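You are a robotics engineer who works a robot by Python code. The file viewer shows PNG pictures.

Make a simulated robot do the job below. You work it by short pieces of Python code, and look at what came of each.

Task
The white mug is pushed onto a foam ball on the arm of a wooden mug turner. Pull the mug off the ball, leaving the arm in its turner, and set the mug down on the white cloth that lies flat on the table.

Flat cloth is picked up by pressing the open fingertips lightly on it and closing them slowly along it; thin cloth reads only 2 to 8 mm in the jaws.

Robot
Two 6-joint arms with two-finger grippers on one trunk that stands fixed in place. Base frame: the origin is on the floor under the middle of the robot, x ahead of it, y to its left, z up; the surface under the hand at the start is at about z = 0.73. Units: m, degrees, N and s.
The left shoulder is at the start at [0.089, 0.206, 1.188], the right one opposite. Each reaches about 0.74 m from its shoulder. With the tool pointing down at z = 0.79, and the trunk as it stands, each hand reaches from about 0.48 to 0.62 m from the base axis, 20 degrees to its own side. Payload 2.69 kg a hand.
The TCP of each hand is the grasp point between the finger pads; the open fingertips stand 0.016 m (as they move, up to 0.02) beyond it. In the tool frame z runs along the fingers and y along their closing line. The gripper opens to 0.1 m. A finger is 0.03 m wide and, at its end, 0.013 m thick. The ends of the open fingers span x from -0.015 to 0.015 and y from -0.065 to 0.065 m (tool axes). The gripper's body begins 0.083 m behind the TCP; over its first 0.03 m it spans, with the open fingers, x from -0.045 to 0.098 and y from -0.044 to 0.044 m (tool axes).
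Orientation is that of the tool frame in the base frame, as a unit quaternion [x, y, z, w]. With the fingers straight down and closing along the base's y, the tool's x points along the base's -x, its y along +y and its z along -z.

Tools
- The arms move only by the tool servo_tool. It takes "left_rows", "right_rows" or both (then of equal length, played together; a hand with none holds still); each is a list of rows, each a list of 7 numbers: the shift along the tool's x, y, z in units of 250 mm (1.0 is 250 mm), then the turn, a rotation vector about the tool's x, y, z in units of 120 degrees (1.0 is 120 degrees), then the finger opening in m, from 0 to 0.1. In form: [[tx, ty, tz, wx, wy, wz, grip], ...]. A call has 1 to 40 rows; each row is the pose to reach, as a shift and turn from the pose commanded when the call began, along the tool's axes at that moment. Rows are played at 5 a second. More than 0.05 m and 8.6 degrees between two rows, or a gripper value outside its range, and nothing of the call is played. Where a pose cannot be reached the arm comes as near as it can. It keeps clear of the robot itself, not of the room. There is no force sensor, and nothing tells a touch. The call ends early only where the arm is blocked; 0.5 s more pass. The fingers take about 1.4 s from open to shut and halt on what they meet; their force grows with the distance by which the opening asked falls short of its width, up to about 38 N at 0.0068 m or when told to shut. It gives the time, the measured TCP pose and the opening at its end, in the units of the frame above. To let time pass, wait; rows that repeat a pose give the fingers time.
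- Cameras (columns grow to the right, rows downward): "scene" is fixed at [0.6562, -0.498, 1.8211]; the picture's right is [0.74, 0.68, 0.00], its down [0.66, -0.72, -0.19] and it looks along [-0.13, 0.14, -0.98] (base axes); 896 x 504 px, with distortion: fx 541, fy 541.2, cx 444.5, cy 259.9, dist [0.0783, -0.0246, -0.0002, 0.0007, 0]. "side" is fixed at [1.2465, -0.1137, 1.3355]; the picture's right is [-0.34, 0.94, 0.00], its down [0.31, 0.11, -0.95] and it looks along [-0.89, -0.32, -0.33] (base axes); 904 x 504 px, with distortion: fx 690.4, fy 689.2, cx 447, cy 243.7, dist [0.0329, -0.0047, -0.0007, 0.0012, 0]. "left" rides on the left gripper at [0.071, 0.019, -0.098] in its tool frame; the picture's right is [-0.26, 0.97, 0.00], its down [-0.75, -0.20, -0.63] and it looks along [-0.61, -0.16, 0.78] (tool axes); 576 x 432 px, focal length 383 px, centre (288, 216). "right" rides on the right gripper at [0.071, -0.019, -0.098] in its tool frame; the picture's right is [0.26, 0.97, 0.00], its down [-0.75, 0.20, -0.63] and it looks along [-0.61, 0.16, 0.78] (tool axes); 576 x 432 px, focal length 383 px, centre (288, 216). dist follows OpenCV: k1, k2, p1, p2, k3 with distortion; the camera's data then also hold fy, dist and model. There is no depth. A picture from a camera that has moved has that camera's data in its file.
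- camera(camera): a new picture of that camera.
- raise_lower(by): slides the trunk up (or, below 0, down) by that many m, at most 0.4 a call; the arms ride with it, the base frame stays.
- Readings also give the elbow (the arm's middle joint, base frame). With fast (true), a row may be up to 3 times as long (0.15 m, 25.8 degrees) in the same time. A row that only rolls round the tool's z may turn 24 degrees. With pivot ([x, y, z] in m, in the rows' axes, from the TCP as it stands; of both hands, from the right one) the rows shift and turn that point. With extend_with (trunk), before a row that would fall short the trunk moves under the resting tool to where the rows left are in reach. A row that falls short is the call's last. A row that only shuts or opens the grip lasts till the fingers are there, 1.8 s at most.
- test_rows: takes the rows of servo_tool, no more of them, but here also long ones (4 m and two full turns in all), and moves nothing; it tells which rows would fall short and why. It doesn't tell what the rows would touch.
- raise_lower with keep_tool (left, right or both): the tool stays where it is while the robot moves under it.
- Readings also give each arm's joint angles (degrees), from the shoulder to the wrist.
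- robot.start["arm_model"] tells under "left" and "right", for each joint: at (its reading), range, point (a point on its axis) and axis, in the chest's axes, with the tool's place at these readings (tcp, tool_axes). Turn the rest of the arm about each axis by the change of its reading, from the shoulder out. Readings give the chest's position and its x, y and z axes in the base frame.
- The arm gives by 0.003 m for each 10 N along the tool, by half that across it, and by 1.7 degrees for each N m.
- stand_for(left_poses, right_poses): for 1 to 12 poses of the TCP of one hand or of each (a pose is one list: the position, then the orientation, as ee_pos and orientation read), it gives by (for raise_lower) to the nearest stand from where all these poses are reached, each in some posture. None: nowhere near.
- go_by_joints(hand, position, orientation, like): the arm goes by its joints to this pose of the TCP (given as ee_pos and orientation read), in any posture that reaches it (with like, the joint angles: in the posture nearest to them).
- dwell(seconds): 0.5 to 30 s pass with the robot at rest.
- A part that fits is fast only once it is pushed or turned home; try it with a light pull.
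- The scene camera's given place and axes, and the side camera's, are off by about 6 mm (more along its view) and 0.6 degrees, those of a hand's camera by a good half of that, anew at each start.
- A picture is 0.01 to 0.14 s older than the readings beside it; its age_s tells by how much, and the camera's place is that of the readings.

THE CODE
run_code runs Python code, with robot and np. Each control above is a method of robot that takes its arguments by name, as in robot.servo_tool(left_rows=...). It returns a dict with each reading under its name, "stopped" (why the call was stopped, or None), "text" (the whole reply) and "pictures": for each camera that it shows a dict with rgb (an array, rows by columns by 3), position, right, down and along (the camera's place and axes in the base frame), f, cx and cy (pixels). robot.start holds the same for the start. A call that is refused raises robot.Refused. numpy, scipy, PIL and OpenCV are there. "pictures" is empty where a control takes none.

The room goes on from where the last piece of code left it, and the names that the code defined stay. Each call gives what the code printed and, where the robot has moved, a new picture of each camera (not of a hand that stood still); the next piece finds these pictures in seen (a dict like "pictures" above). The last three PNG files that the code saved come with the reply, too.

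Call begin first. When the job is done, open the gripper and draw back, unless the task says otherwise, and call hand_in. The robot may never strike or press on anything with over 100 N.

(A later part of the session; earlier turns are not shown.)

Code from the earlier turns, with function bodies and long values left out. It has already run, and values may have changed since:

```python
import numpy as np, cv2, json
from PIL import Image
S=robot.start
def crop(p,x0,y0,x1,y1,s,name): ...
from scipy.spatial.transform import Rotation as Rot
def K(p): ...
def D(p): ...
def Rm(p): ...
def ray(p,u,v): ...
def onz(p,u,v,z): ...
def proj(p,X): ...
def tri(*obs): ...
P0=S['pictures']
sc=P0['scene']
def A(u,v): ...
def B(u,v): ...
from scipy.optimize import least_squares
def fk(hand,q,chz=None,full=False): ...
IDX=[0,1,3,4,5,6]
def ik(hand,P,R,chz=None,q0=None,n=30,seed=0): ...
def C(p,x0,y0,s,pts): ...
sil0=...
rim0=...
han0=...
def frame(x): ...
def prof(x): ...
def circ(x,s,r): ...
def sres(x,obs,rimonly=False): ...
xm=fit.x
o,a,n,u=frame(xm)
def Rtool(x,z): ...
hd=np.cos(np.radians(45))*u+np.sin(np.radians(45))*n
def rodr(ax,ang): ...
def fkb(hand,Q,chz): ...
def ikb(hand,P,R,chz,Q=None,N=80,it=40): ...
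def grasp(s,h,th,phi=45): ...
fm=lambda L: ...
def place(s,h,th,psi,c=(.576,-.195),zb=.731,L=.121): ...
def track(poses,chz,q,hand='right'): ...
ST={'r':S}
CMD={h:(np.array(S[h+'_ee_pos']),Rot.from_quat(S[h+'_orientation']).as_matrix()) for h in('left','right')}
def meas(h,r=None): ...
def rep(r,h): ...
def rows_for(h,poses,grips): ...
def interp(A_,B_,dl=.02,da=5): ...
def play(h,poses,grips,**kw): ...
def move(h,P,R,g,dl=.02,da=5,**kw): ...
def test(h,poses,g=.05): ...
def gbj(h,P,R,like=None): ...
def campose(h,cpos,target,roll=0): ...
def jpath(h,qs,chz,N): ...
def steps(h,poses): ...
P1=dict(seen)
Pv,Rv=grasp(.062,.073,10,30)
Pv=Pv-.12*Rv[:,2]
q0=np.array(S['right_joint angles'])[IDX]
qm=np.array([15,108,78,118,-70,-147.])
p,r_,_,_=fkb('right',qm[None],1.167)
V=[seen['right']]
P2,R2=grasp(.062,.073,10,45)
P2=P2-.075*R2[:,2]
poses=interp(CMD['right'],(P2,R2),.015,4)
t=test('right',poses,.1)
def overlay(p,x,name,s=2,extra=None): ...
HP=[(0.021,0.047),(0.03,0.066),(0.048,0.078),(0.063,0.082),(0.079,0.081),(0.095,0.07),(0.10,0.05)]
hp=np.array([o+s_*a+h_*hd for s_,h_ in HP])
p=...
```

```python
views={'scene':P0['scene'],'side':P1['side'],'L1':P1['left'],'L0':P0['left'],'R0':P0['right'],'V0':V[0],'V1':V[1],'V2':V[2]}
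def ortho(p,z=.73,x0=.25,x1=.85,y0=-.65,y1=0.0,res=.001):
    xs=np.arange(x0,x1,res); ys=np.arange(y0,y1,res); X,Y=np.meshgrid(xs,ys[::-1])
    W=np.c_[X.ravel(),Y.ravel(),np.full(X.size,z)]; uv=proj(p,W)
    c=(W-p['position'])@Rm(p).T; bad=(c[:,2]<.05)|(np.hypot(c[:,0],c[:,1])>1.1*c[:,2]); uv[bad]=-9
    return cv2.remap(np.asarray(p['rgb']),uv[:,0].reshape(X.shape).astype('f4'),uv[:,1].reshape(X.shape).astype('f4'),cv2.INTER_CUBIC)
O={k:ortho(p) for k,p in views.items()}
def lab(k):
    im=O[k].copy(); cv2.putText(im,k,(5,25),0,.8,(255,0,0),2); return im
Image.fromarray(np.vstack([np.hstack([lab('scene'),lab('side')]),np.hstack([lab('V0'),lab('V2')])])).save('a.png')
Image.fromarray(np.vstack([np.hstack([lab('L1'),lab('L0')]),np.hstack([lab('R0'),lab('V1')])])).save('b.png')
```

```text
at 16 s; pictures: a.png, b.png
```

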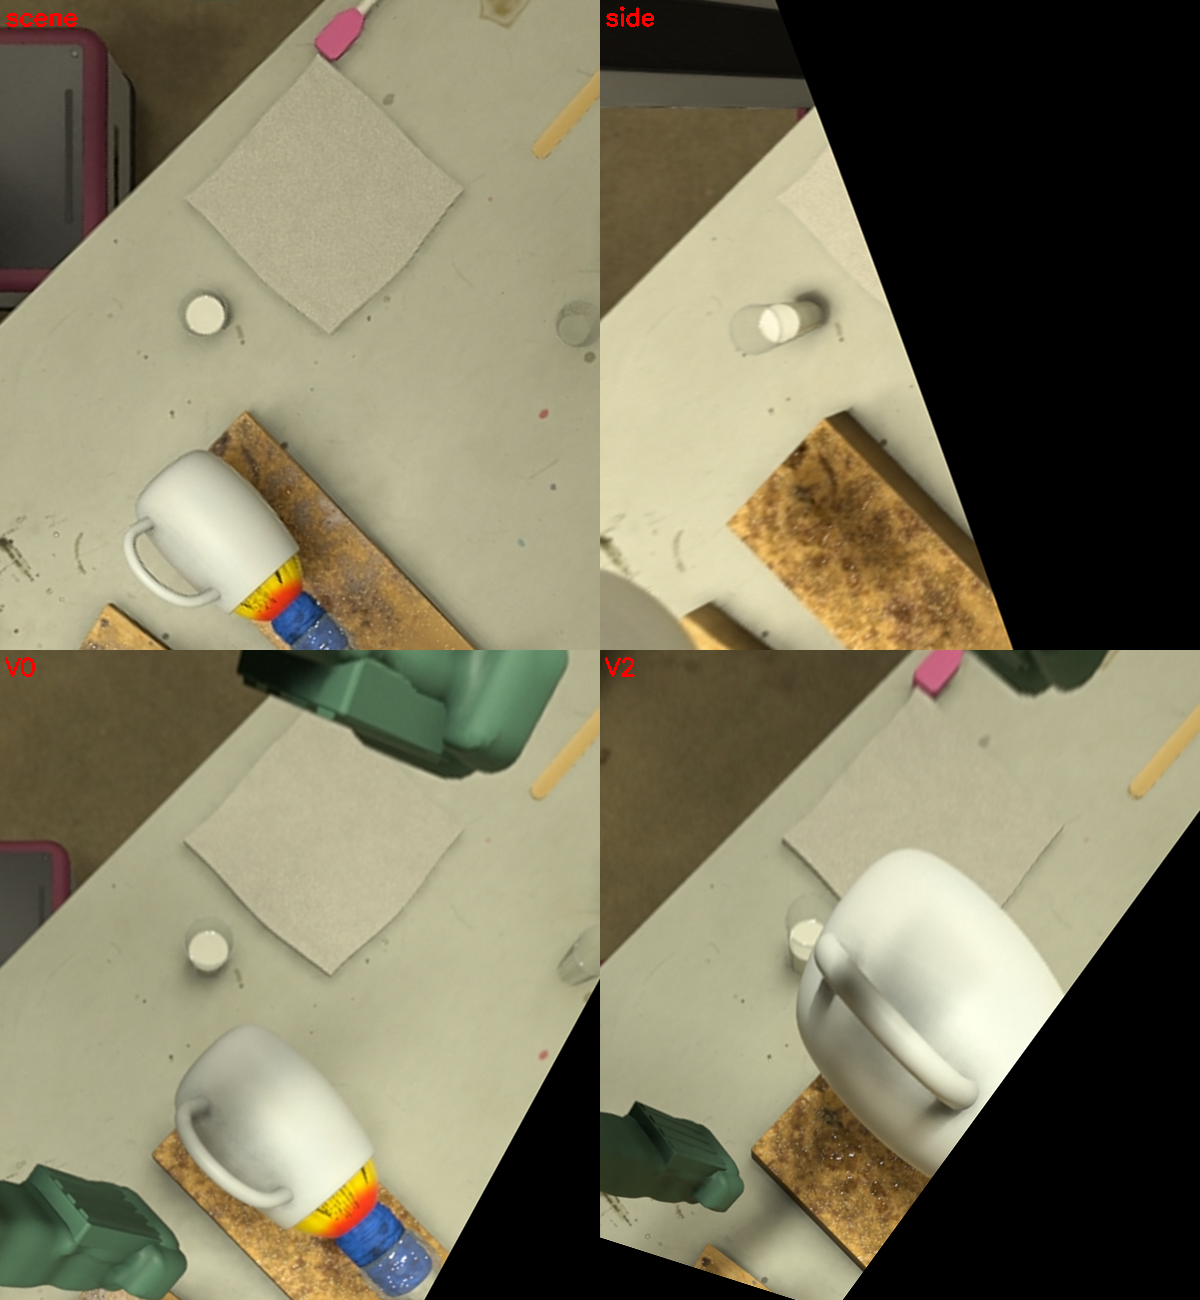

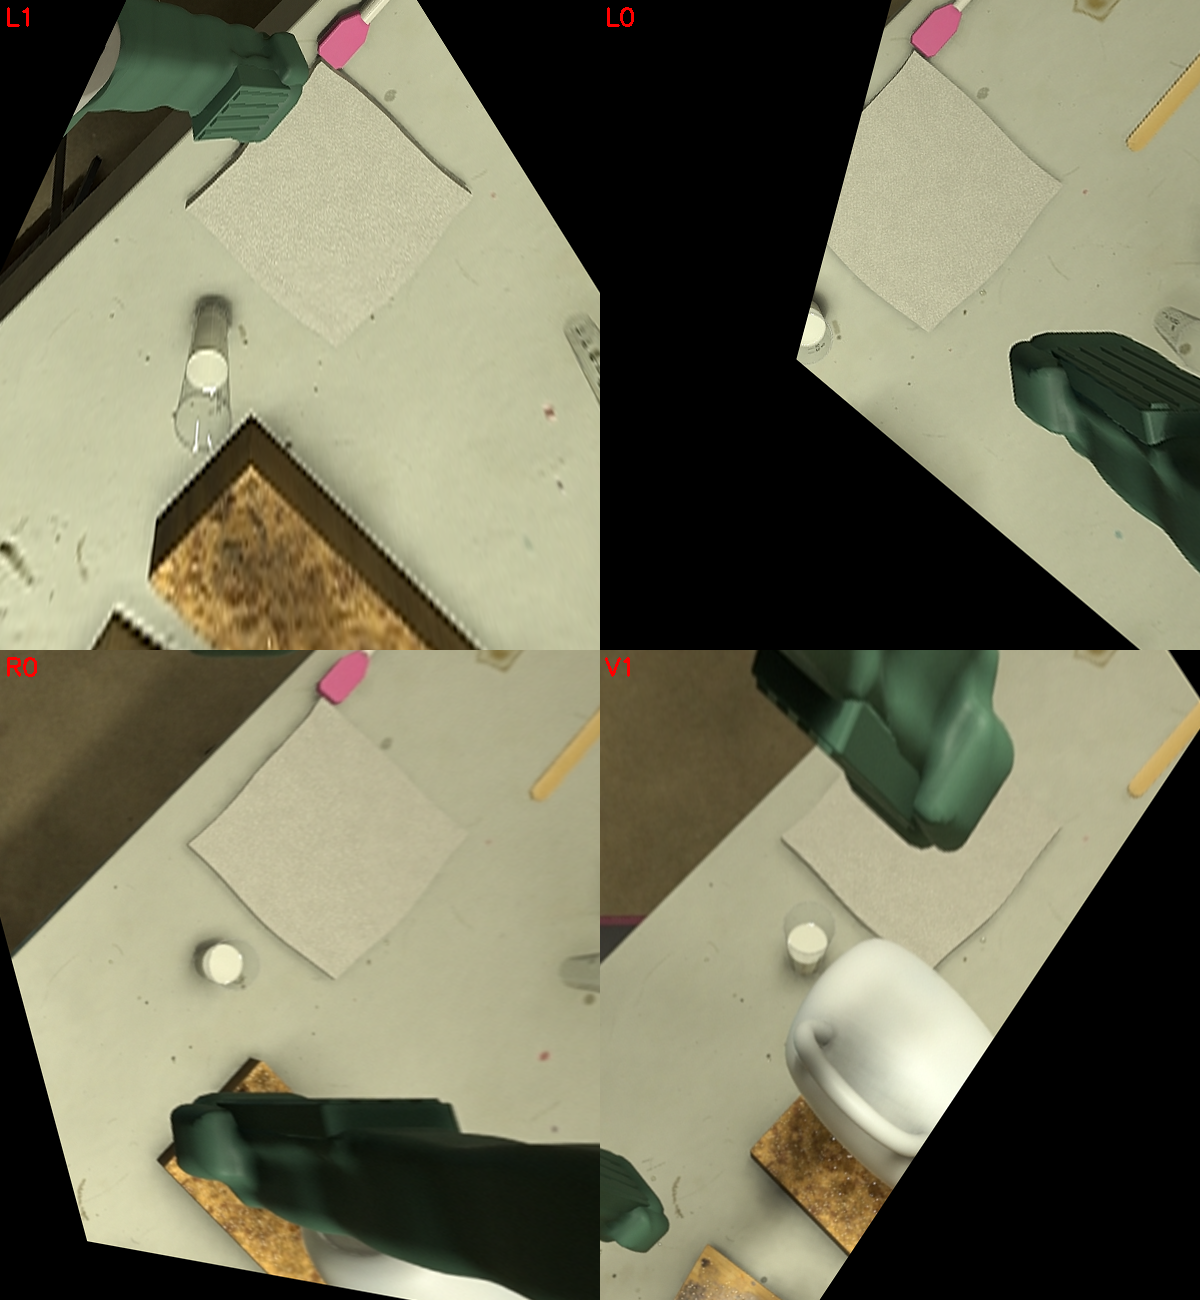

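```python
F={'f1':dict(scene=(172,413),side=(171,411),V0=(171,407),V2=(170,406),L1=(174,413),R0=(173,408),V1=(169,406)),
'f2':dict(scene=(188,402),side=(187,399),V0=(187,395),V2=(186,394),L1=(190,401),R0=(190,397),V1=(185,394)),
'f3':dict(scene=(145,357),side=(143,355),V0=(143,351),V2=(142,350),L1=(147,358),R0=(146,353),V1=(141,350)),
'f4':dict(scene=(116,241),side=(114,239),V0=(113,236),V2=(112,235),L1=(116,241),R0=(118,237),V1=(111,234)),
'f5':dict(scene=(388,99),V2=(384,91),L1=(390,95),L0=(383,93),R0=(386,94)),
'f6':dict(scene=(544,413),V0=(543,404),L1=(550,412),R0=(544,406)),
'f7':dict(scene=(490,199),V0=(488,190),L1=(493,195),L0=(485,192),R0=(488,193)),
'f8':dict(scene=(312,389),side=(311,384),L1=(316,389),L0=(309,384),R0=(314,383)),
'f9':dict(scene=(240,334),side=(240,331),V0=(239,328),L1=(243,335),L0=(237,329)),
'f10':dict(scene=(521,542),L0=(519,534),L1=(528,541)),
'f11':dict(scene=(553,487),L1=(560,485),R0=(554,479)),
'c1':dict(scene=(186,199),side=(178,198),V0=(184,193),V2=(182,191),L1=(186,207),R0=(189,194),V1=(181,188)),
'c2':dict(scene=(329,335),V0=(331,326),R0=(333,329),L0=(330,331)),
'c3':dict(scene=(464,188),V0=(464,179),V2=(464,175),L1=(471,193),L0=(462,183),V1=(461,177)),
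'b1':dict(scene=(246,412),side=(226,419),L1=(251,466),R0=(262,411)),
'b2':dict(side=(127,524),V0=(153,503),V2=(152,500),V1=(151,501),L1=(150,578),R0=(163,512))}
def refine(k,uv,w):
    g=O[k].astype(float)[...,:2].mean(2); x,y=uv; pa=g[y-w:y+w+1,x-w:x+w+1]; d=np.median(g[y-w-4:y+w+5,x-w-4:x+w+5])-pa; d=np.clip(d-.35*d.max(),0,None)
    yy,xx=np.mgrid[-w:w+1,-w:w+1]; return x+(d*xx).sum()/d.sum(),y+(d*yy).sum()/d.sum()
OBS=[]
names=list(F)
for f in names:
    for k,uv in F[f].items():
        if f[0]=='f': uv=refine(k,uv,9 if f in('f5','f9','f6') else 5)
        OBS.append((names.index(f),k,proj(views[k],[.25+uv[0]*.001,-.001-uv[1]*.001,.73])[0]))
grp={'scene':0,'side':1,'L0':2,'L1':2,'R0':3,'V0':3,'V1':3,'V2':3}
def corr(p,d):
    q=dict(p); M=Rm(p); q['position']=np.array(p['position'])+M.T@d[:3]; M2=Rot.from_rotvec(d[3:]).as_matrix()@M
    q['right'],q['down'],q['along']=M2; return q
sig=np.array([[.004,.004,.007,.007,.007,.007]]*2+[[.0025]*3+[.004]*3]*2)
X0=np.array([tri(*[(views[k],*uv) for i,k,uv in OBS if i==j])[0] for j in range(len(names))])
def bres(z):
    d=z[:24].reshape(4,6); zt=z[24]; X=z[25:].reshape(-1,3); vc={k:corr(p,d[grp[k]]) for k,p in views.items()}
    r_=[(proj(vc[k],X[i])[0]-uv)/(.6 if names[i][0]=='f' else 1.2) for i,k,uv in OBS]
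    return np.r_[np.concatenate(r_),(d/sig).ravel(),[(X[j,2]-zt)/.0002 for j in range(len(names)) if names[j][0]=='f']]
sol=least_squares(bres,np.r_[np.zeros(24),.73,X0.ravel()],loss='soft_l1',x_scale=.001)
DC=sol.x[:24].reshape(4,6); print(DC[:,:3]*1000,np.degrees(DC[:,3:]),'table',sol.x[24],'rms',np.sqrt((sol.fun**2).mean()))
print(dict(zip(names,sol.x[25:].reshape(-1,3).round(4).tolist())))
cov=np.linalg.inv(sol.jac.T@sol.jac); print(np.sqrt(np.diag(cov))[:25]*1000)
GI={'scene':0,'side':1,'left':2,'right':3}
def cc(p,name): return corr(p,DC[GI[name]])
VC={k:corr(p,DC[grp[k]]) for k,p in views.items()}
crop(V[0],270,10,450,240,5,'a.png'); crop(V[2],180,0,400,210,5,'b.png'); crop(P1['left'],320,140,420,300,7,'c.png')
```

```text
[[ 0.9396 -1.2204 -3.1805]
 [-2.3953 -2.051   0.8691]
 [ 1.3294  2.7095 -1.781 ]
 [-1.0504 -2.503  -4.814 ]] [[-0.199  -0.0549  0.4656]
 [-0.0229 -0.2337 -0.0878]
 [ 0.1464  0.0521 -0.0449]
 [ 0.2148 -0.1182 -0.0297]] table 0.7327028907518442 rms 0.7369221443988321
{'f1': [0.4199, -0.4096, 0.7327], 'f2': [0.4372, -0.3985, 0.7327], 'f3': [0.3932, -0.3538, 0.7327], 'f4': [0.3622, -0.2382, 0.7326], 'f5': [0.6344, -0.0945, 0.7327], 'f6': [0.7928, -0.4076, 0.7327], 'f7': [0.7374, -0.1926, 0.7327], 'f8': [0.5607, -0.3844, 0.7327], 'f9': [0.4883, -0.3307, 0.7328], 'f10': [0.7708, -0.5368, 0.7327], 'f11': [0.8027, -0.4806, 0.7327], 'c1': [0.4332, -0.1972, 0.7366], 'c2': [0.5803, -0.3302, 0.7351], 'c3': [0.7114, -0.1834, 0.7362], 'b1': [0.4971, -0.4097, 0.7502], 'b2': [0.4031, -0.5103, 0.7491]}
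[3.5953 3.814  3.1252 3.4    3.2103 2.8325 4.2325 3.9139 4.7424 3.7737
 4.0713 4.6642 1.0889 1.3054 1.3145 2.3057 1.7502 1.8407 1.1575 1.1348
 1.761  1.8305 1.9932 2.4381 0.5544]
at 16 s; pictures: a.png, b.png, c.png
```

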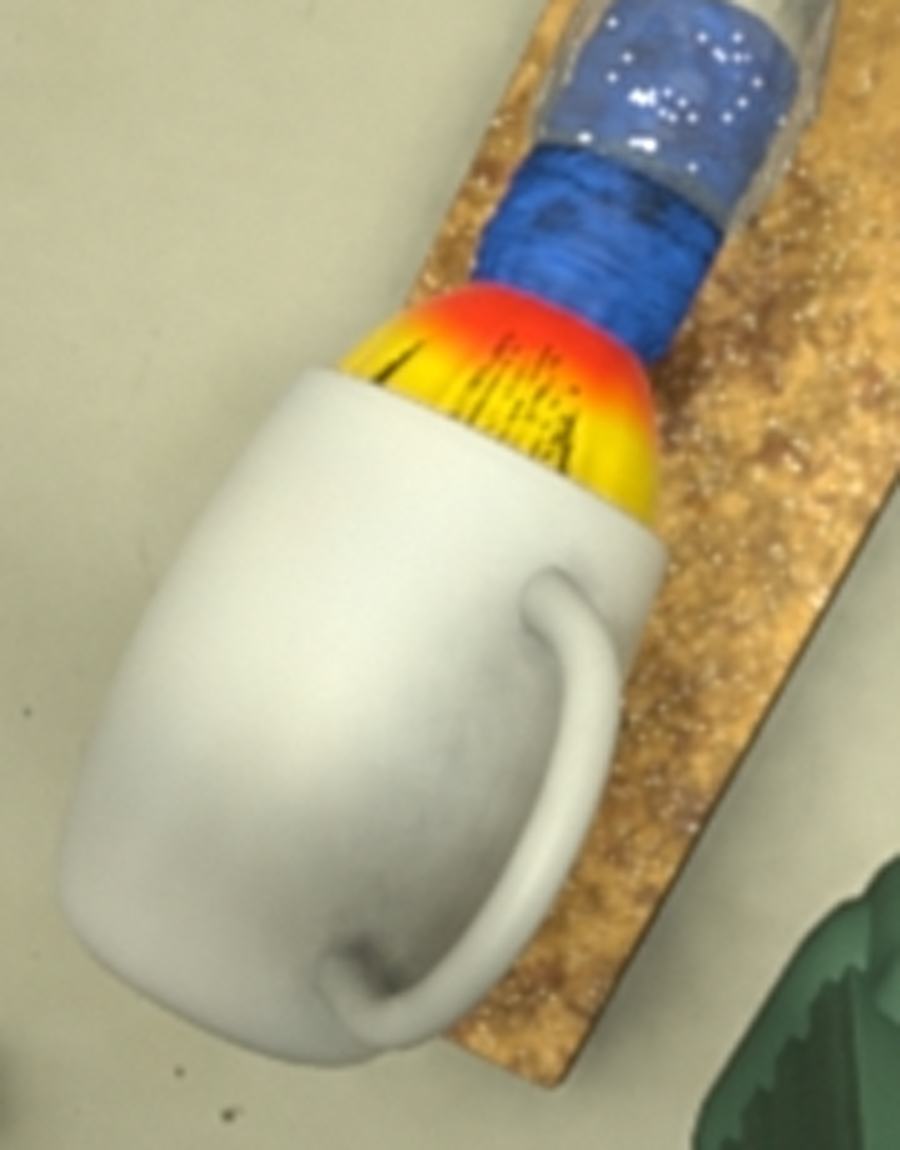

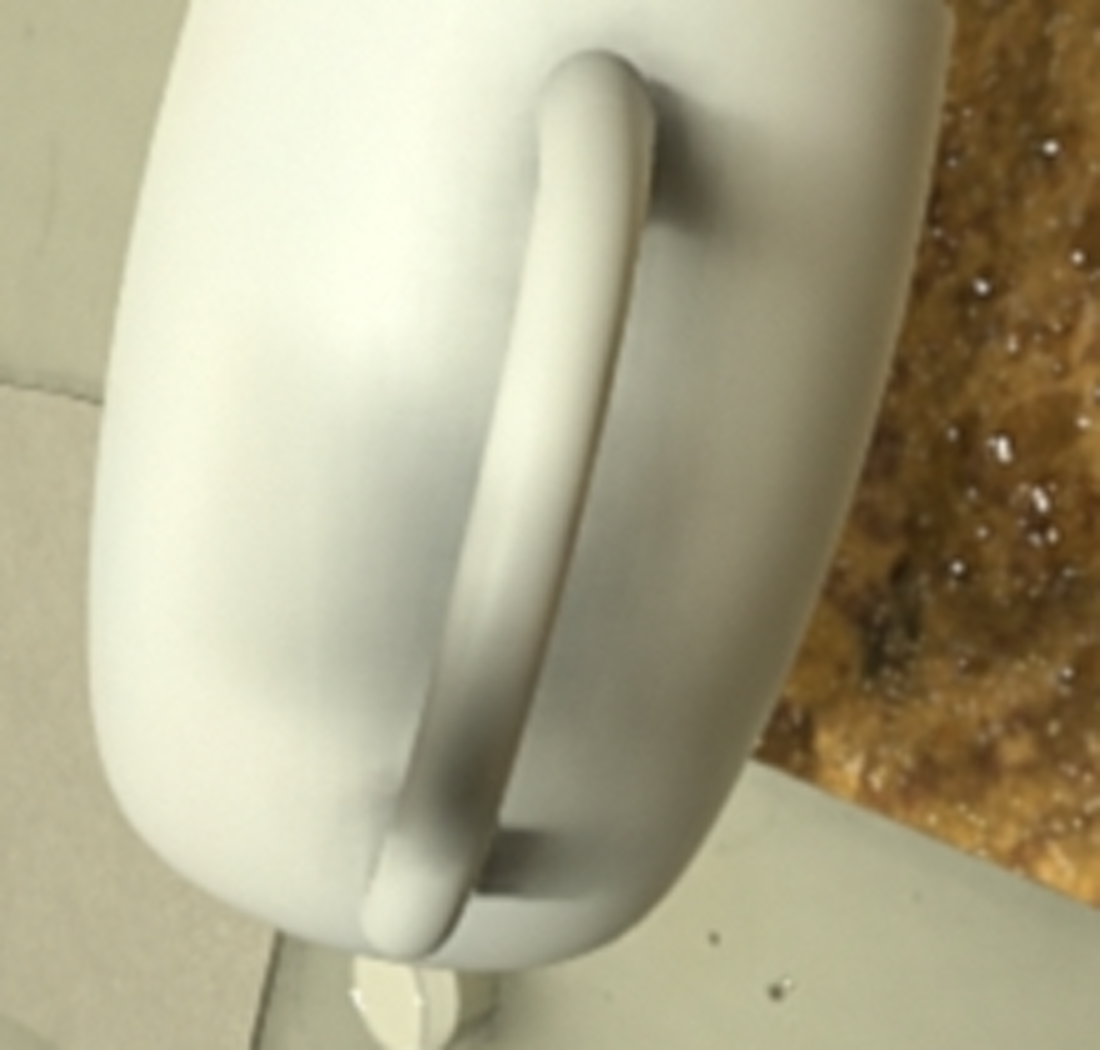

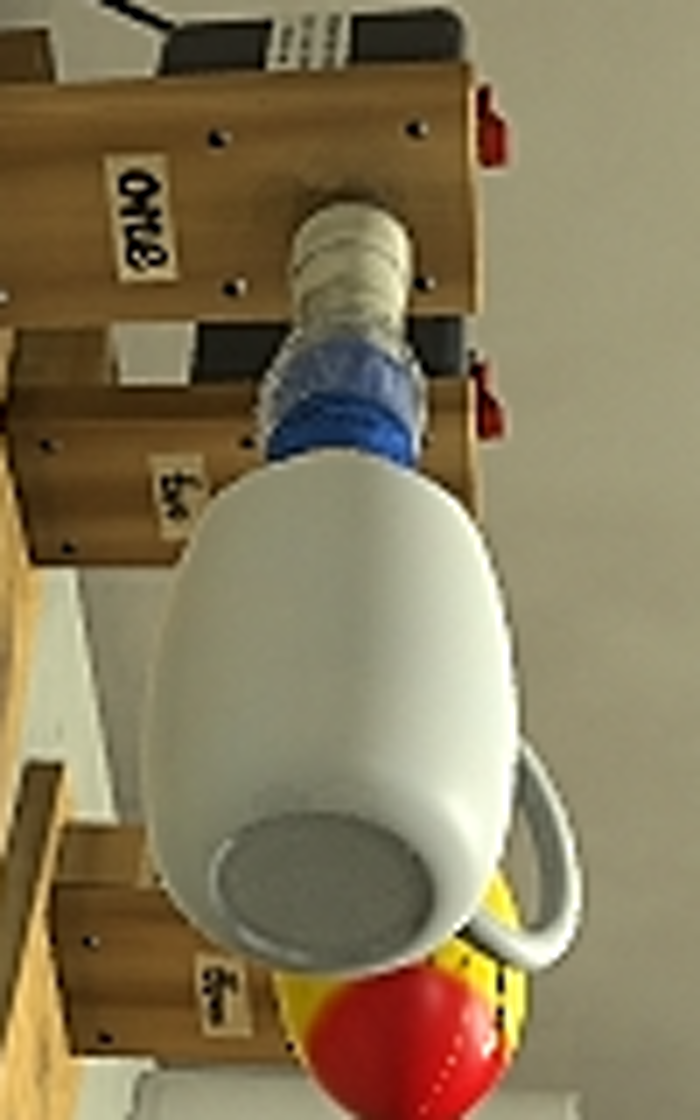

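```python
def sub(obs): return [(VC['scene'] if p is sc else VC['side'],u_,v_) for p,u_,v_ in obs]
sil=sub(sil0)+C(VC['V0'],270,10,5,[(300,378),(240,460),(170,570),(110,690),(70,810),(60,890),(90,955),(200,1025),(320,1066),(663,575),(640,645)])+\
 C(VC['V2'],180,0,5,[(185,10),(145,150),(115,320),(95,500),(88,650),(110,780),(170,865),(280,930),(500,970),(620,935),(700,840),(765,730),(835,550),(890,370),(925,200),(948,40)])+\
 C(VC['L1'],320,140,7,[(205,510),(165,620),(143,740),(155,860),(215,945),(330,975),(440,945),(505,850),(518,730),(500,600),(470,510),(340,448)])
rim=sub(rim0)+C(VC['V0'],270,10,5,[(315,367),(400,397),(500,445),(600,503),(665,548)])
base=C(VC['L1'],320,140,7,[(212,875),(240,828),(320,812),(400,838),(436,895),(400,955),(320,966),(245,940)])
def bres2(x):
    pts=circ(x,x[5],x[11]); out=[]
    for p,uu,vv in base:
        c,d=ray(p,uu,vv); w=pts-c; out.append(np.linalg.norm(w-np.outer(w@d,d),axis=1).min())
    return np.array(out)
TH=np.linspace(0,2*np.pi,721)
fit=least_squares(lambda x:np.r_[sres(x,sil),sres(x,rim,True),bres2(x)],np.r_[xm,.028],x_scale=[1,1,1,10,10,1,1,1,3,1,1,1],max_nfev=40)
xm=fit.x; print(xm,np.degrees(xm[3:5]),(fit.fun*1000).round(1))
o,a,n,u=frame(xm); print(o,a,n,u)
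han=sub(han0)+C(VC['V0'],270,10,5,[(548,595),(590,680),(575,790),(520,900),(440,990),(385,1020),(345,975)])+C(VC['L1'],320,140,7,[(522,760),(562,850),(565,915),(530,953),(480,925)])
han2=C(VC['V2'],180,0,5,[(595,130),(575,270),(540,440),(500,600),(455,770),(415,900)])
def hcurve(y):
    ang=y[0]; h=np.cos(ang)*u+np.sin(ang)*n
    cp=np.array([[y[1],.043],[y[2],y[3]],[y[4],y[5]],[y[6],y[7]],[y[8],.043]]); t=np.linspace(0,1,200)[:,None]
    from math import comb
    B_=sum(comb(4,k)*t**k*(1-t)**(4-k)*cp[k] for k in range(5)); return o+np.outer(B_[:,0],a)+np.outer(B_[:,1],h),B_
def hres(y):
    pts,_=hcurve(y); out=[]
    for p,uu,vv in han+han2:
        c,d=ray(p,uu,vv); w=pts-c; out.append(np.linalg.norm(w-np.outer(w@d,d),axis=1).min())
    return np.array(out)
hf=least_squares(hres,[.78,.02,.02,.08,.06,.1,.11,.09,.1],x_scale=[10]+[1]*8); print(np.degrees(hf.x[0]),(hf.fun*1000).round(1)); hpts,HB=hcurve(hf.x); print(HB[::14])
overlay(VC['V2'],xm,'a.png',extra=hpts[::10]); overlay(VC['V1'],xm,'b.png',extra=hpts[::10])
print('shaft',tri((VC['scene'],*A(318,888)[1:]),(VC['side'],*B(343,432)[1:])))
```

```text
[ 0.5362 -0.565   0.8996  2.3341  0.0249  0.121   0.0404  0.048   0.072
  0.0371  0.0022  0.0278] [133.7324   1.4266] [ 0.3 -0.4 -0.1 -0.5 -1.1 -0.9 -0.5 -1.2  0.   0.   0.3  0.3 -0.4  0.6
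  0.4  0.   1.  -0.9  0.   0.4  0.1 -0.8 -0.2  0.7 -1.4 -0.9 -0.2 -1.2
  0.7  1.3 -0.1  0.3  0.1 -0.4 -1.3 -0.1  0.1  0.4 -0.2  0.3  0.6  0.4
  0.6 -0.5  0.1  0.3  0.2  0.4 -0.5 -1.3  0.1  0.6 -1.  -0.3 -0.5 -0.1
  0.1 -0.1  0.3  1.1  1.1  0.8  0.2 -0.7 -0.7  0.9 -0.1 -1.5 -0.6  1.1
  0.3  0.4  0.9  1.   0.1  0.4  0.5  0.3  0.3  0.5  0.3  0.2  0.5  0.1
  0.1  0.5  0.8  1.4  0.6  1.5  0.6  1.1  1.   0.3  2.6  1.5  0.6]
[ 0.5362 -0.565   0.8996] [-0.6911  0.7224  0.0249] [-0.7226 -0.6913  0.    ] [ 0.0172 -0.018   0.9997]
44.40998829803365 [0.2 0.5 1.  0.2 0.4 0.6 0.2 1.1 0.5 1.5 0.3 1.2 0.4 0.6 0.3 0.2 0.4 1.9
 0.3 0.3 0.7 1.2 1.6 0.8 0.6 1.  0.8 0.9 0.7 0.6 0.6]
[[0.0206 0.043 ]
 [0.0231 0.0543]
 [0.0267 0.0631]
 [0.0316 0.0699]
 [0.0377 0.075 ]
 [0.045  0.0786]
 [0.0532 0.0809]
 [0.062  0.082 ]
 [0.0711 0.0819]
 [0.08   0.0806]
 [0.0882 0.0777]
 [0.0951 0.0732]
 [0.0998 0.0667]
 [0.1017 0.0578]
 [0.0997 0.046 ]]
shaft (array([ 0.6592, -0.6969,  0.8965]), [0.0018, 0.0018])
at 16 s; pictures: a.png, b.png
```

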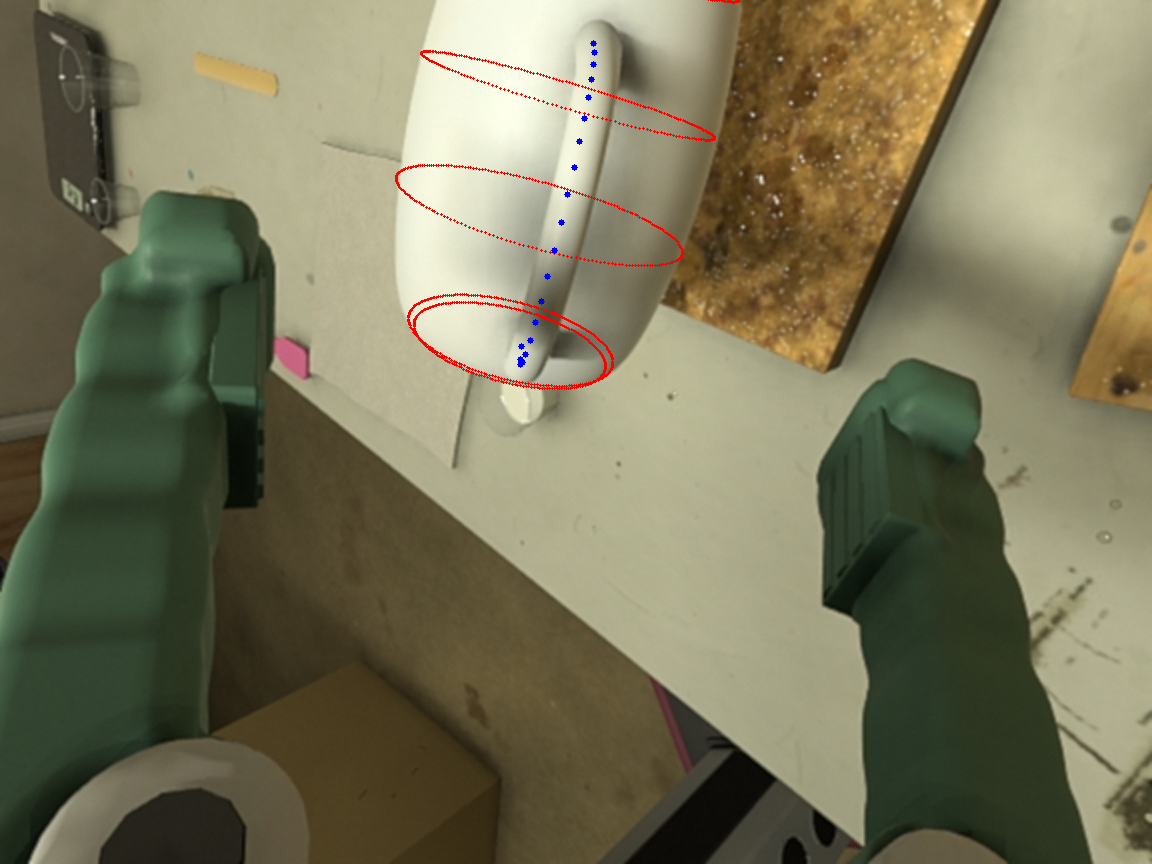

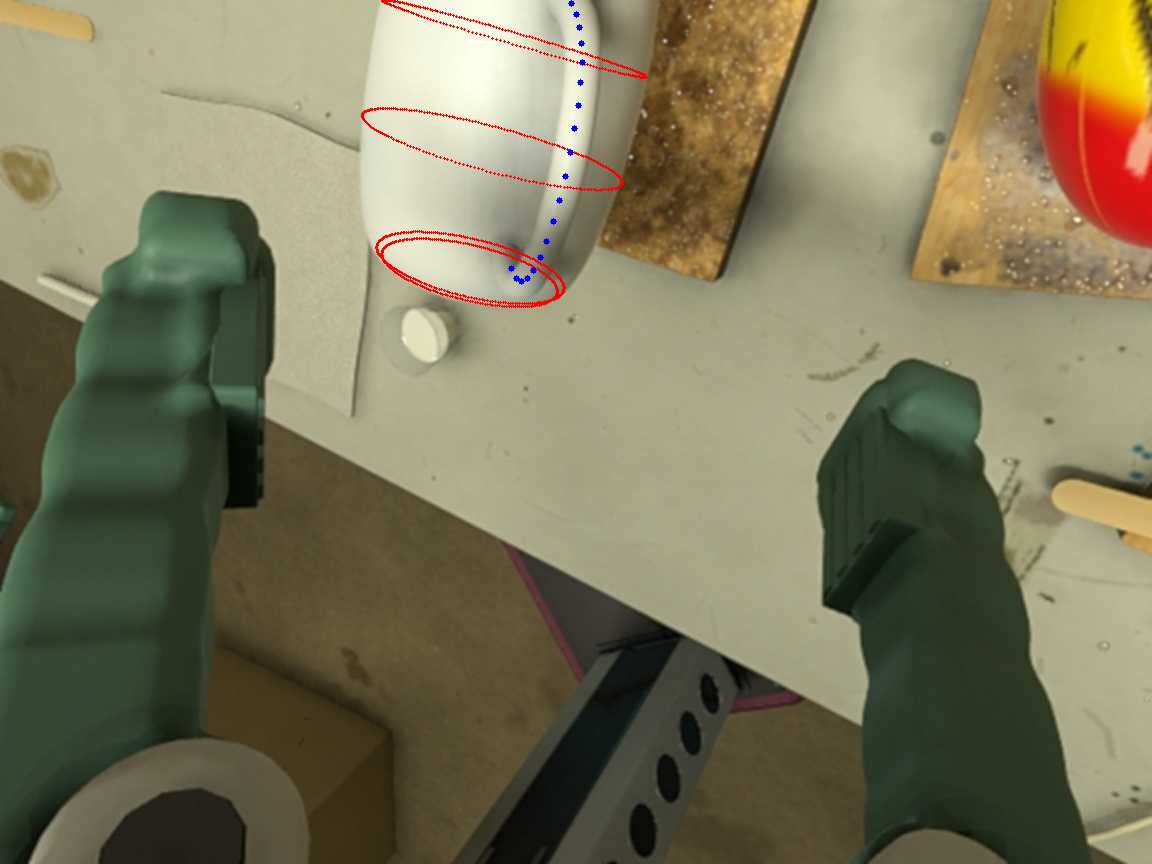

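```python
r=play('right',[CMD['right']],.010)
pr=robot.camera(camera='right')['pictures']['right']; prc=cc(pr,'right')
P,R=meas('right')
pts=np.array([P+R@np.array([x,y,z]) for x in(-.015,.015) for y in(-.005,.005) for z in(-.02,0,.02)])
def dots(p,pts,name,box=None,s=2,r_=3):
    H,W=p['rgb'].shape[:2]; x0,y0,x1,y1=box or (0,0,W,H)
    im=cv2.resize(np.asarray(p['rgb'])[y0:y1,x0:x1].copy(),None,fx=s,fy=s,interpolation=cv2.INTER_CUBIC)
    for uv in proj(p,pts): cv2.circle(im,tuple(int(v) for v in (uv-[x0,y0]+.5)*s),r_,(255,0,0),-1)
    Image.fromarray(im).save(name)
dots(prc,pts,'a.png',(150,120,430,432),3)
dots(cc(robot.camera(camera='scene')['pictures']['scene'],'scene'),pts,'b.png',(170,230,400,370),5,2)
dots(cc(robot.camera(camera='left')['pictures']['left'],'left'),pts,'c.png',(320,180,480,400),4,2)
```

```text
right t 18.0 stopped None P [ 0.4105 -0.5862  1.0005] dP(tool) [ 0.0166 -0.0361  0.6969] dR [-0.12  0.2   0.03] w 0.0093 q [-0.2, 92.0, 0.0, 66.2, 131.2, -65.7, -161.3] chz [-0.0009, 0.0001, 1.1668]
at 18 s; pictures: scene, right, side, a.png, b.png, c.png
```

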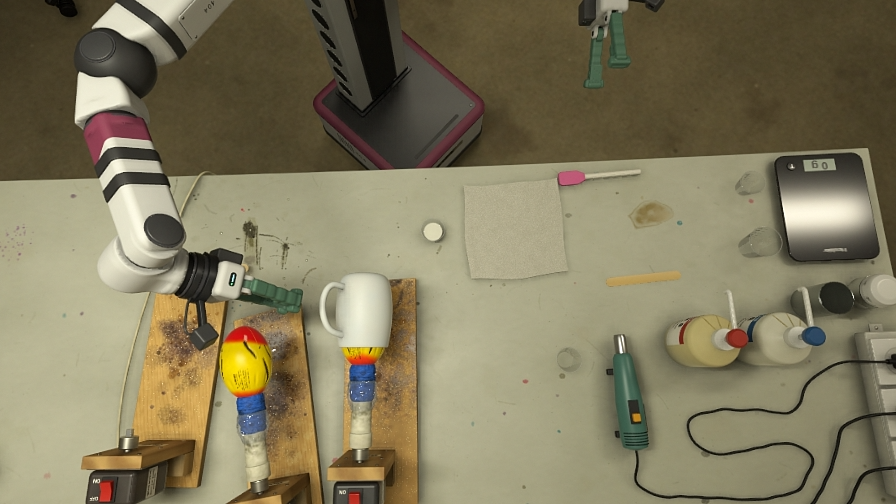

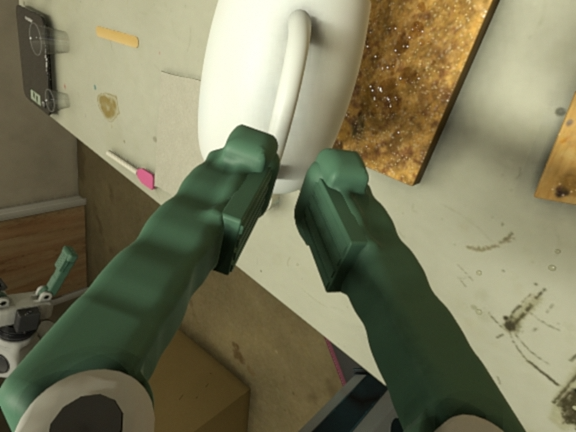

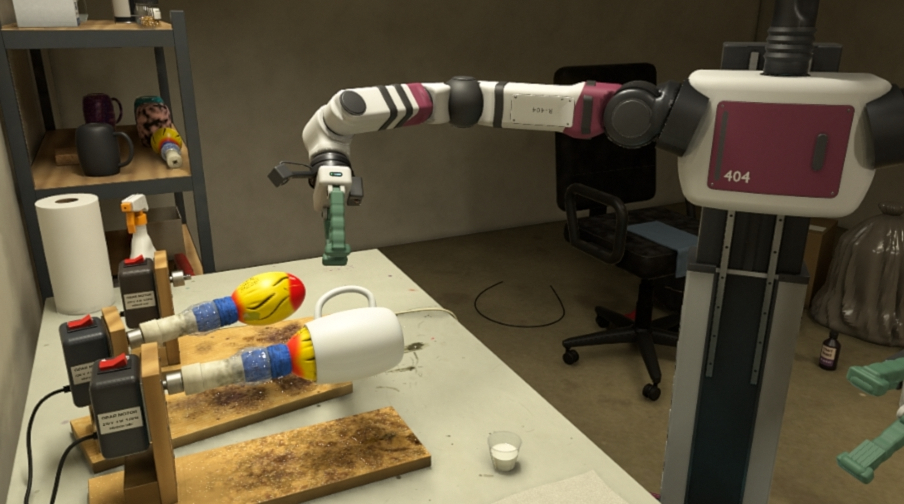

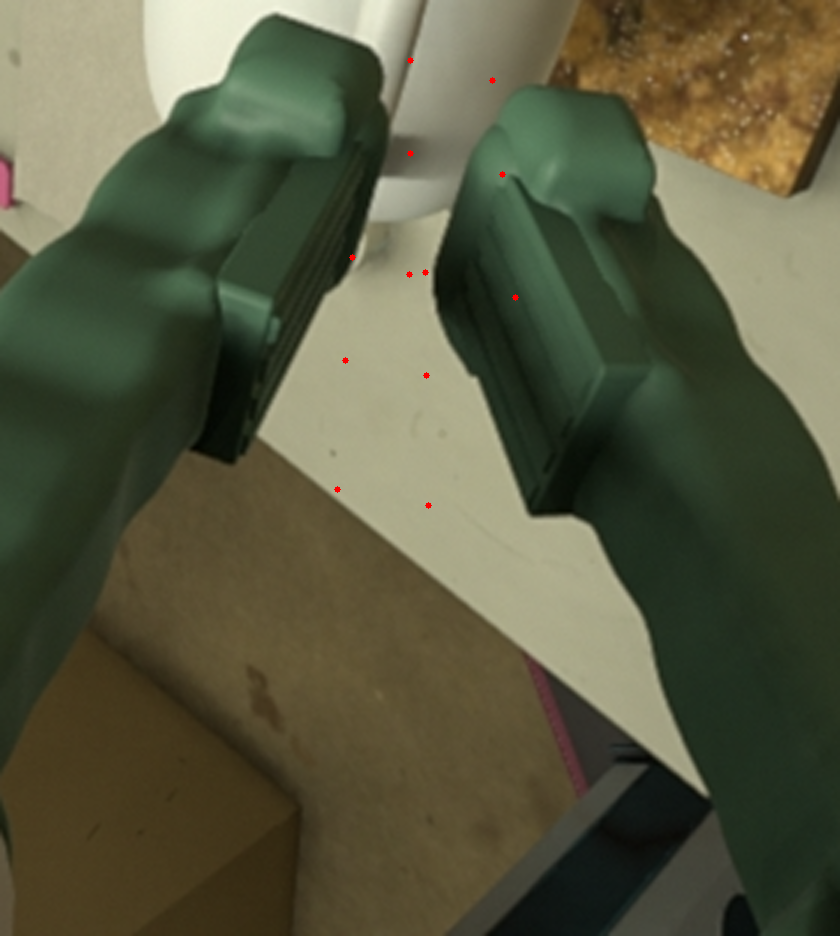

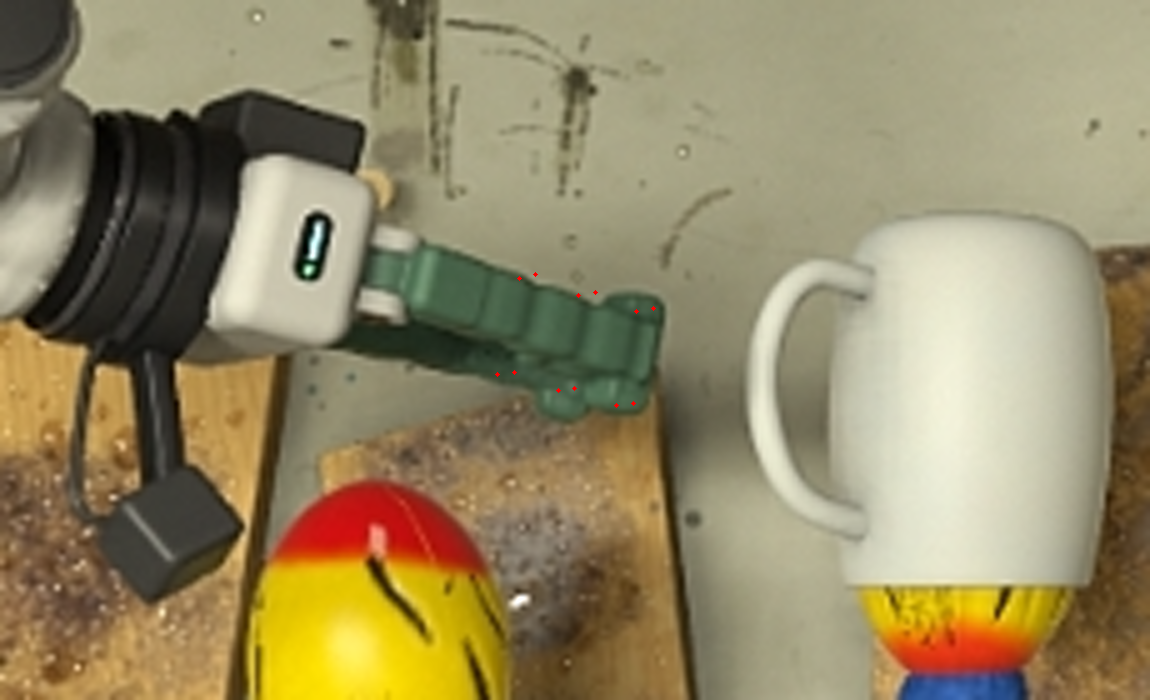

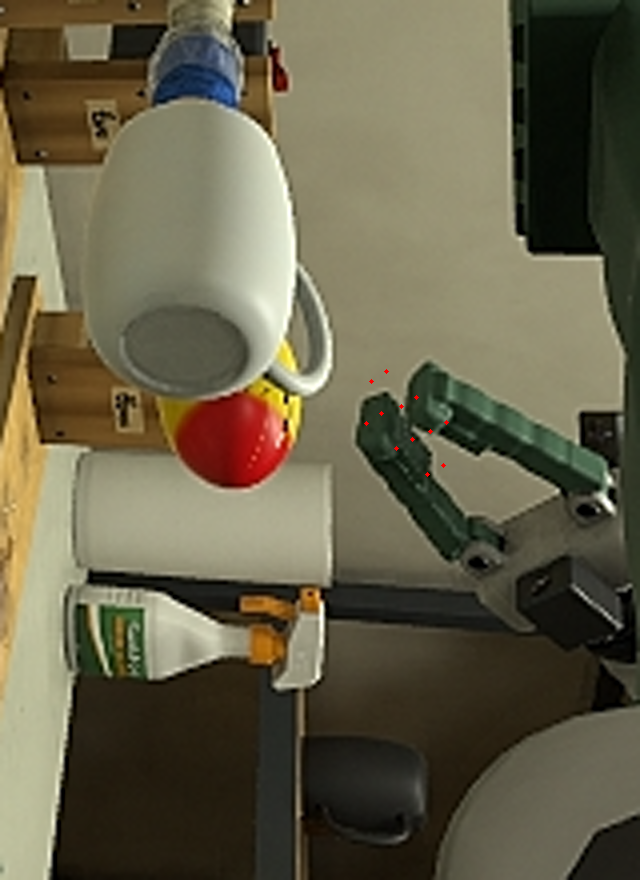

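```python
a=np.array([-.688,.7255,.021]); a/=np.linalg.norm(a); n=np.cross([0,0,1.],a); n/=np.linalg.norm(n); u=np.cross(a,n)
oc=frame(xm)[0]+.06*frame(xm)[1]; o=oc-.06*a
PHI=np.degrees(hf.x[0]); hd=np.cos(hf.x[0])*u+np.sin(hf.x[0])*n
def grasp(s,h,th,phi=PHI):
    ap=np.cos(np.radians(phi))*u+np.sin(np.radians(phi))*n
    z=-(np.cos(np.radians(th))*ap+np.sin(np.radians(th))*a)
    R=Rtool(-a,z); return o+s*a+.082*hd-(h-.082)*R[:,2],R
for s_,th in [(.062,0),(.066,0),(.062,2),(.064,3),(.062,4)]:
  for chz in [1.15,1.167,1.18,1.20]:
    P,R=grasp(s_,.089,th)
    poses=[(P-.025*R[:,2],R)]+[(P+d*a,R) for d in np.arange(0,.131,.01)]
    T=track(poses,chz,[30,70,45,100,-90,-165])
    print(s_,th,chz,''.join('.' if e<5e-4 else 'X' for q,e in T),fm([T[0][0],T[1][0],T[-4][0]]))
```

```text
0.062 0 1.15 ............XXX [[32, 77, 43, 105, -94, -163], [30, 75, 47, 105, -91, -161], [-25, 108, 86, 160, -51, -171]]
0.062 0 1.167 ............XXX [[32, 75, 42, 104, -93, -165], [30, 73, 46, 103, -90, -163], [-21, 103, 88, 152, -51, -166]]
0.062 0 1.18 .............XX [[32, 74, 40, 103, -93, -166], [30, 72, 44, 102, -89, -165], [-19, 99, 88, 146, -51, -164]]
0.062 0 1.2 ..............X [[33, 72, 36, 101, -92, -170], [31, 69, 40, 100, -89, -168], [-17, 93, 89, 138, -52, -161]]
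0.066 0 1.15 ...........XXXX [[29, 78, 47, 108, -92, -161], [27, 76, 51, 107, -89, -159], [-28, 111, 86, 164, -50, -172]]
0.066 0 1.167 ............XXX [[28, 77, 46, 107, -91, -163], [27, 74, 49, 106, -88, -161], [-23, 105, 88, 155, -50, -168]]
0.066 0 1.18 .............XX [[28, 75, 45, 106, -91, -164], [27, 73, 48, 105, -88, -163], [-21, 101, 89, 149, -50, -165]]
0.066 0 1.2 ..............X [[28, 73, 42, 104, -90, -167], [28, 70, 44, 103, -87, -166], [-18, 95, 90, 140, -50, -162]]
0.062 2 1.15 ...........XXXX [[25, 79, 51, 110, -88, -160], [25, 77, 53, 108, -86, -158], [-31, 114, 85, 164, -48, -172]]
0.062 2 1.167 ............XXX [[25, 78, 50, 109, -87, -161], [25, 75, 52, 107, -85, -160], [-25, 106, 88, 158, -47, -170]]
0.062 2 1.18 ............XXX [[25, 76, 49, 108, -87, -163], [25, 73, 51, 106, -84, -161], [-23, 102, 90, 150, -46, -166]]
0.062 2 1.2 ..............X [[25, 74, 47, 107, -86, -165], [25, 71, 48, 104, -84, -164], [-20, 96, 91, 141, -47, -162]]
0.064 3 1.15 ..........XXXXX [[21, 81, 55, 113, -85, -158], [21, 78, 57, 110, -82, -157], [-34, 116, 84, 164, -47, -172]]
0.064 3 1.167 ...........XXXX [[21, 79, 54, 112, -84, -160], [21, 76, 56, 109, -82, -158], [-29, 109, 89, 164, -44, -172]]
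0.064 3 1.18 ............XXX [[20, 78, 53, 111, -83, -161], [21, 75, 55, 108, -81, -160], [-26, 104, 90, 155, -44, -170]]
0.064 3 1.2 .............XX [[20, 76, 52, 110, -83, -163], [21, 72, 53, 106, -81, -162], [-22, 98, 92, 144, -44, -164]]
0.062 4 1.15 ..........XXXXX [[20, 82, 57, 114, -83, -158], [20, 78, 58, 111, -81, -156], [-35, 117, 84, 164, -46, -172]]
0.062 4 1.167 ...........XXXX [[19, 80, 56, 113, -82, -159], [20, 76, 57, 109, -80, -158], [-30, 110, 89, 164, -43, -172]]
0.062 4 1.18 ............XXX [[19, 78, 55, 112, -81, -160], [20, 75, 56, 108, -80, -159], [-27, 105, 91, 156, -42, -170]]
0.062 4 1.2 .............XX [[19, 76, 53, 110, -81, -162], [20, 73, 54, 107, -79, -162], [-23, 98, 92, 145, -42, -164]]
at 18 s; pictures: none, as the robot has not moved
```

```python
r=robot.raise_lower(by=.025); ST['r']=r
for h in('left','right'): CMD[h]=(CMD[h][0]+[0,0,.025],CMD[h][1]); rep(r,h)
Pg,Rg=grasp(.062,.089,0); print(Pg)
poses=interp(CMD['right'],(Pg-.03*Rg[:,2],Rg),.008,2)
t=test('right',poses+interp(poses[-1],(Pg,Rg),.01)+interp((Pg,Rg),(Pg+.12*a,Rg),.01),.035); print(t)
if 'would fall short' not in t:
    r=play('right',poses+poses[-1:]*2,.035)
    def snap(c): return cc(robot.camera(camera=c)['pictures'][c],c)
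    overlay(snap('right'),xm,'a.png',extra=hpts[::10])
    dots(snap('left'),np.array([Pg]),'c.png',(320,140,480,360),4,2)
```

```text
left t 19.0 stopped None P [0.513  0.0813 0.9492] dP(tool) [ 0.8174 -0.9421  0.1868] dR [-0.07 -0.12  0.1 ] w 0.1001 q [10.5, 10.9, 0.0, 93.0, -108.0, 49.3, 33.8] chz [0.0006, -0.0013, 1.1914]
right t 19.0 stopped None P [ 0.4106 -0.5857  1.0248] dP(tool) [-0.3984  0.1675  1.4293] dR [-0.33  0.09  0.18] w 0.0093 q [-0.5, 92.1, 0.0, 66.4, 131.4, -65.6, -161.4] chz [0.0006, -0.0013, 1.1914]
[ 0.4491 -0.564   0.9647]
every row is in reach
right t 20.9 stopped None P [ 0.4334 -0.5772  0.9859] dP(tool) [-1.6666 -0.1863  0.5229] dR [0.09 0.02 0.24] w 0.0352 q [32.1, 73.4, 0.0, 38.2, 102.2, -92.5, -168.2] chz [-0.0012, -0.0016, 1.192]
at 21 s; pictures: scene, right, left, side, a.png, c.png
```

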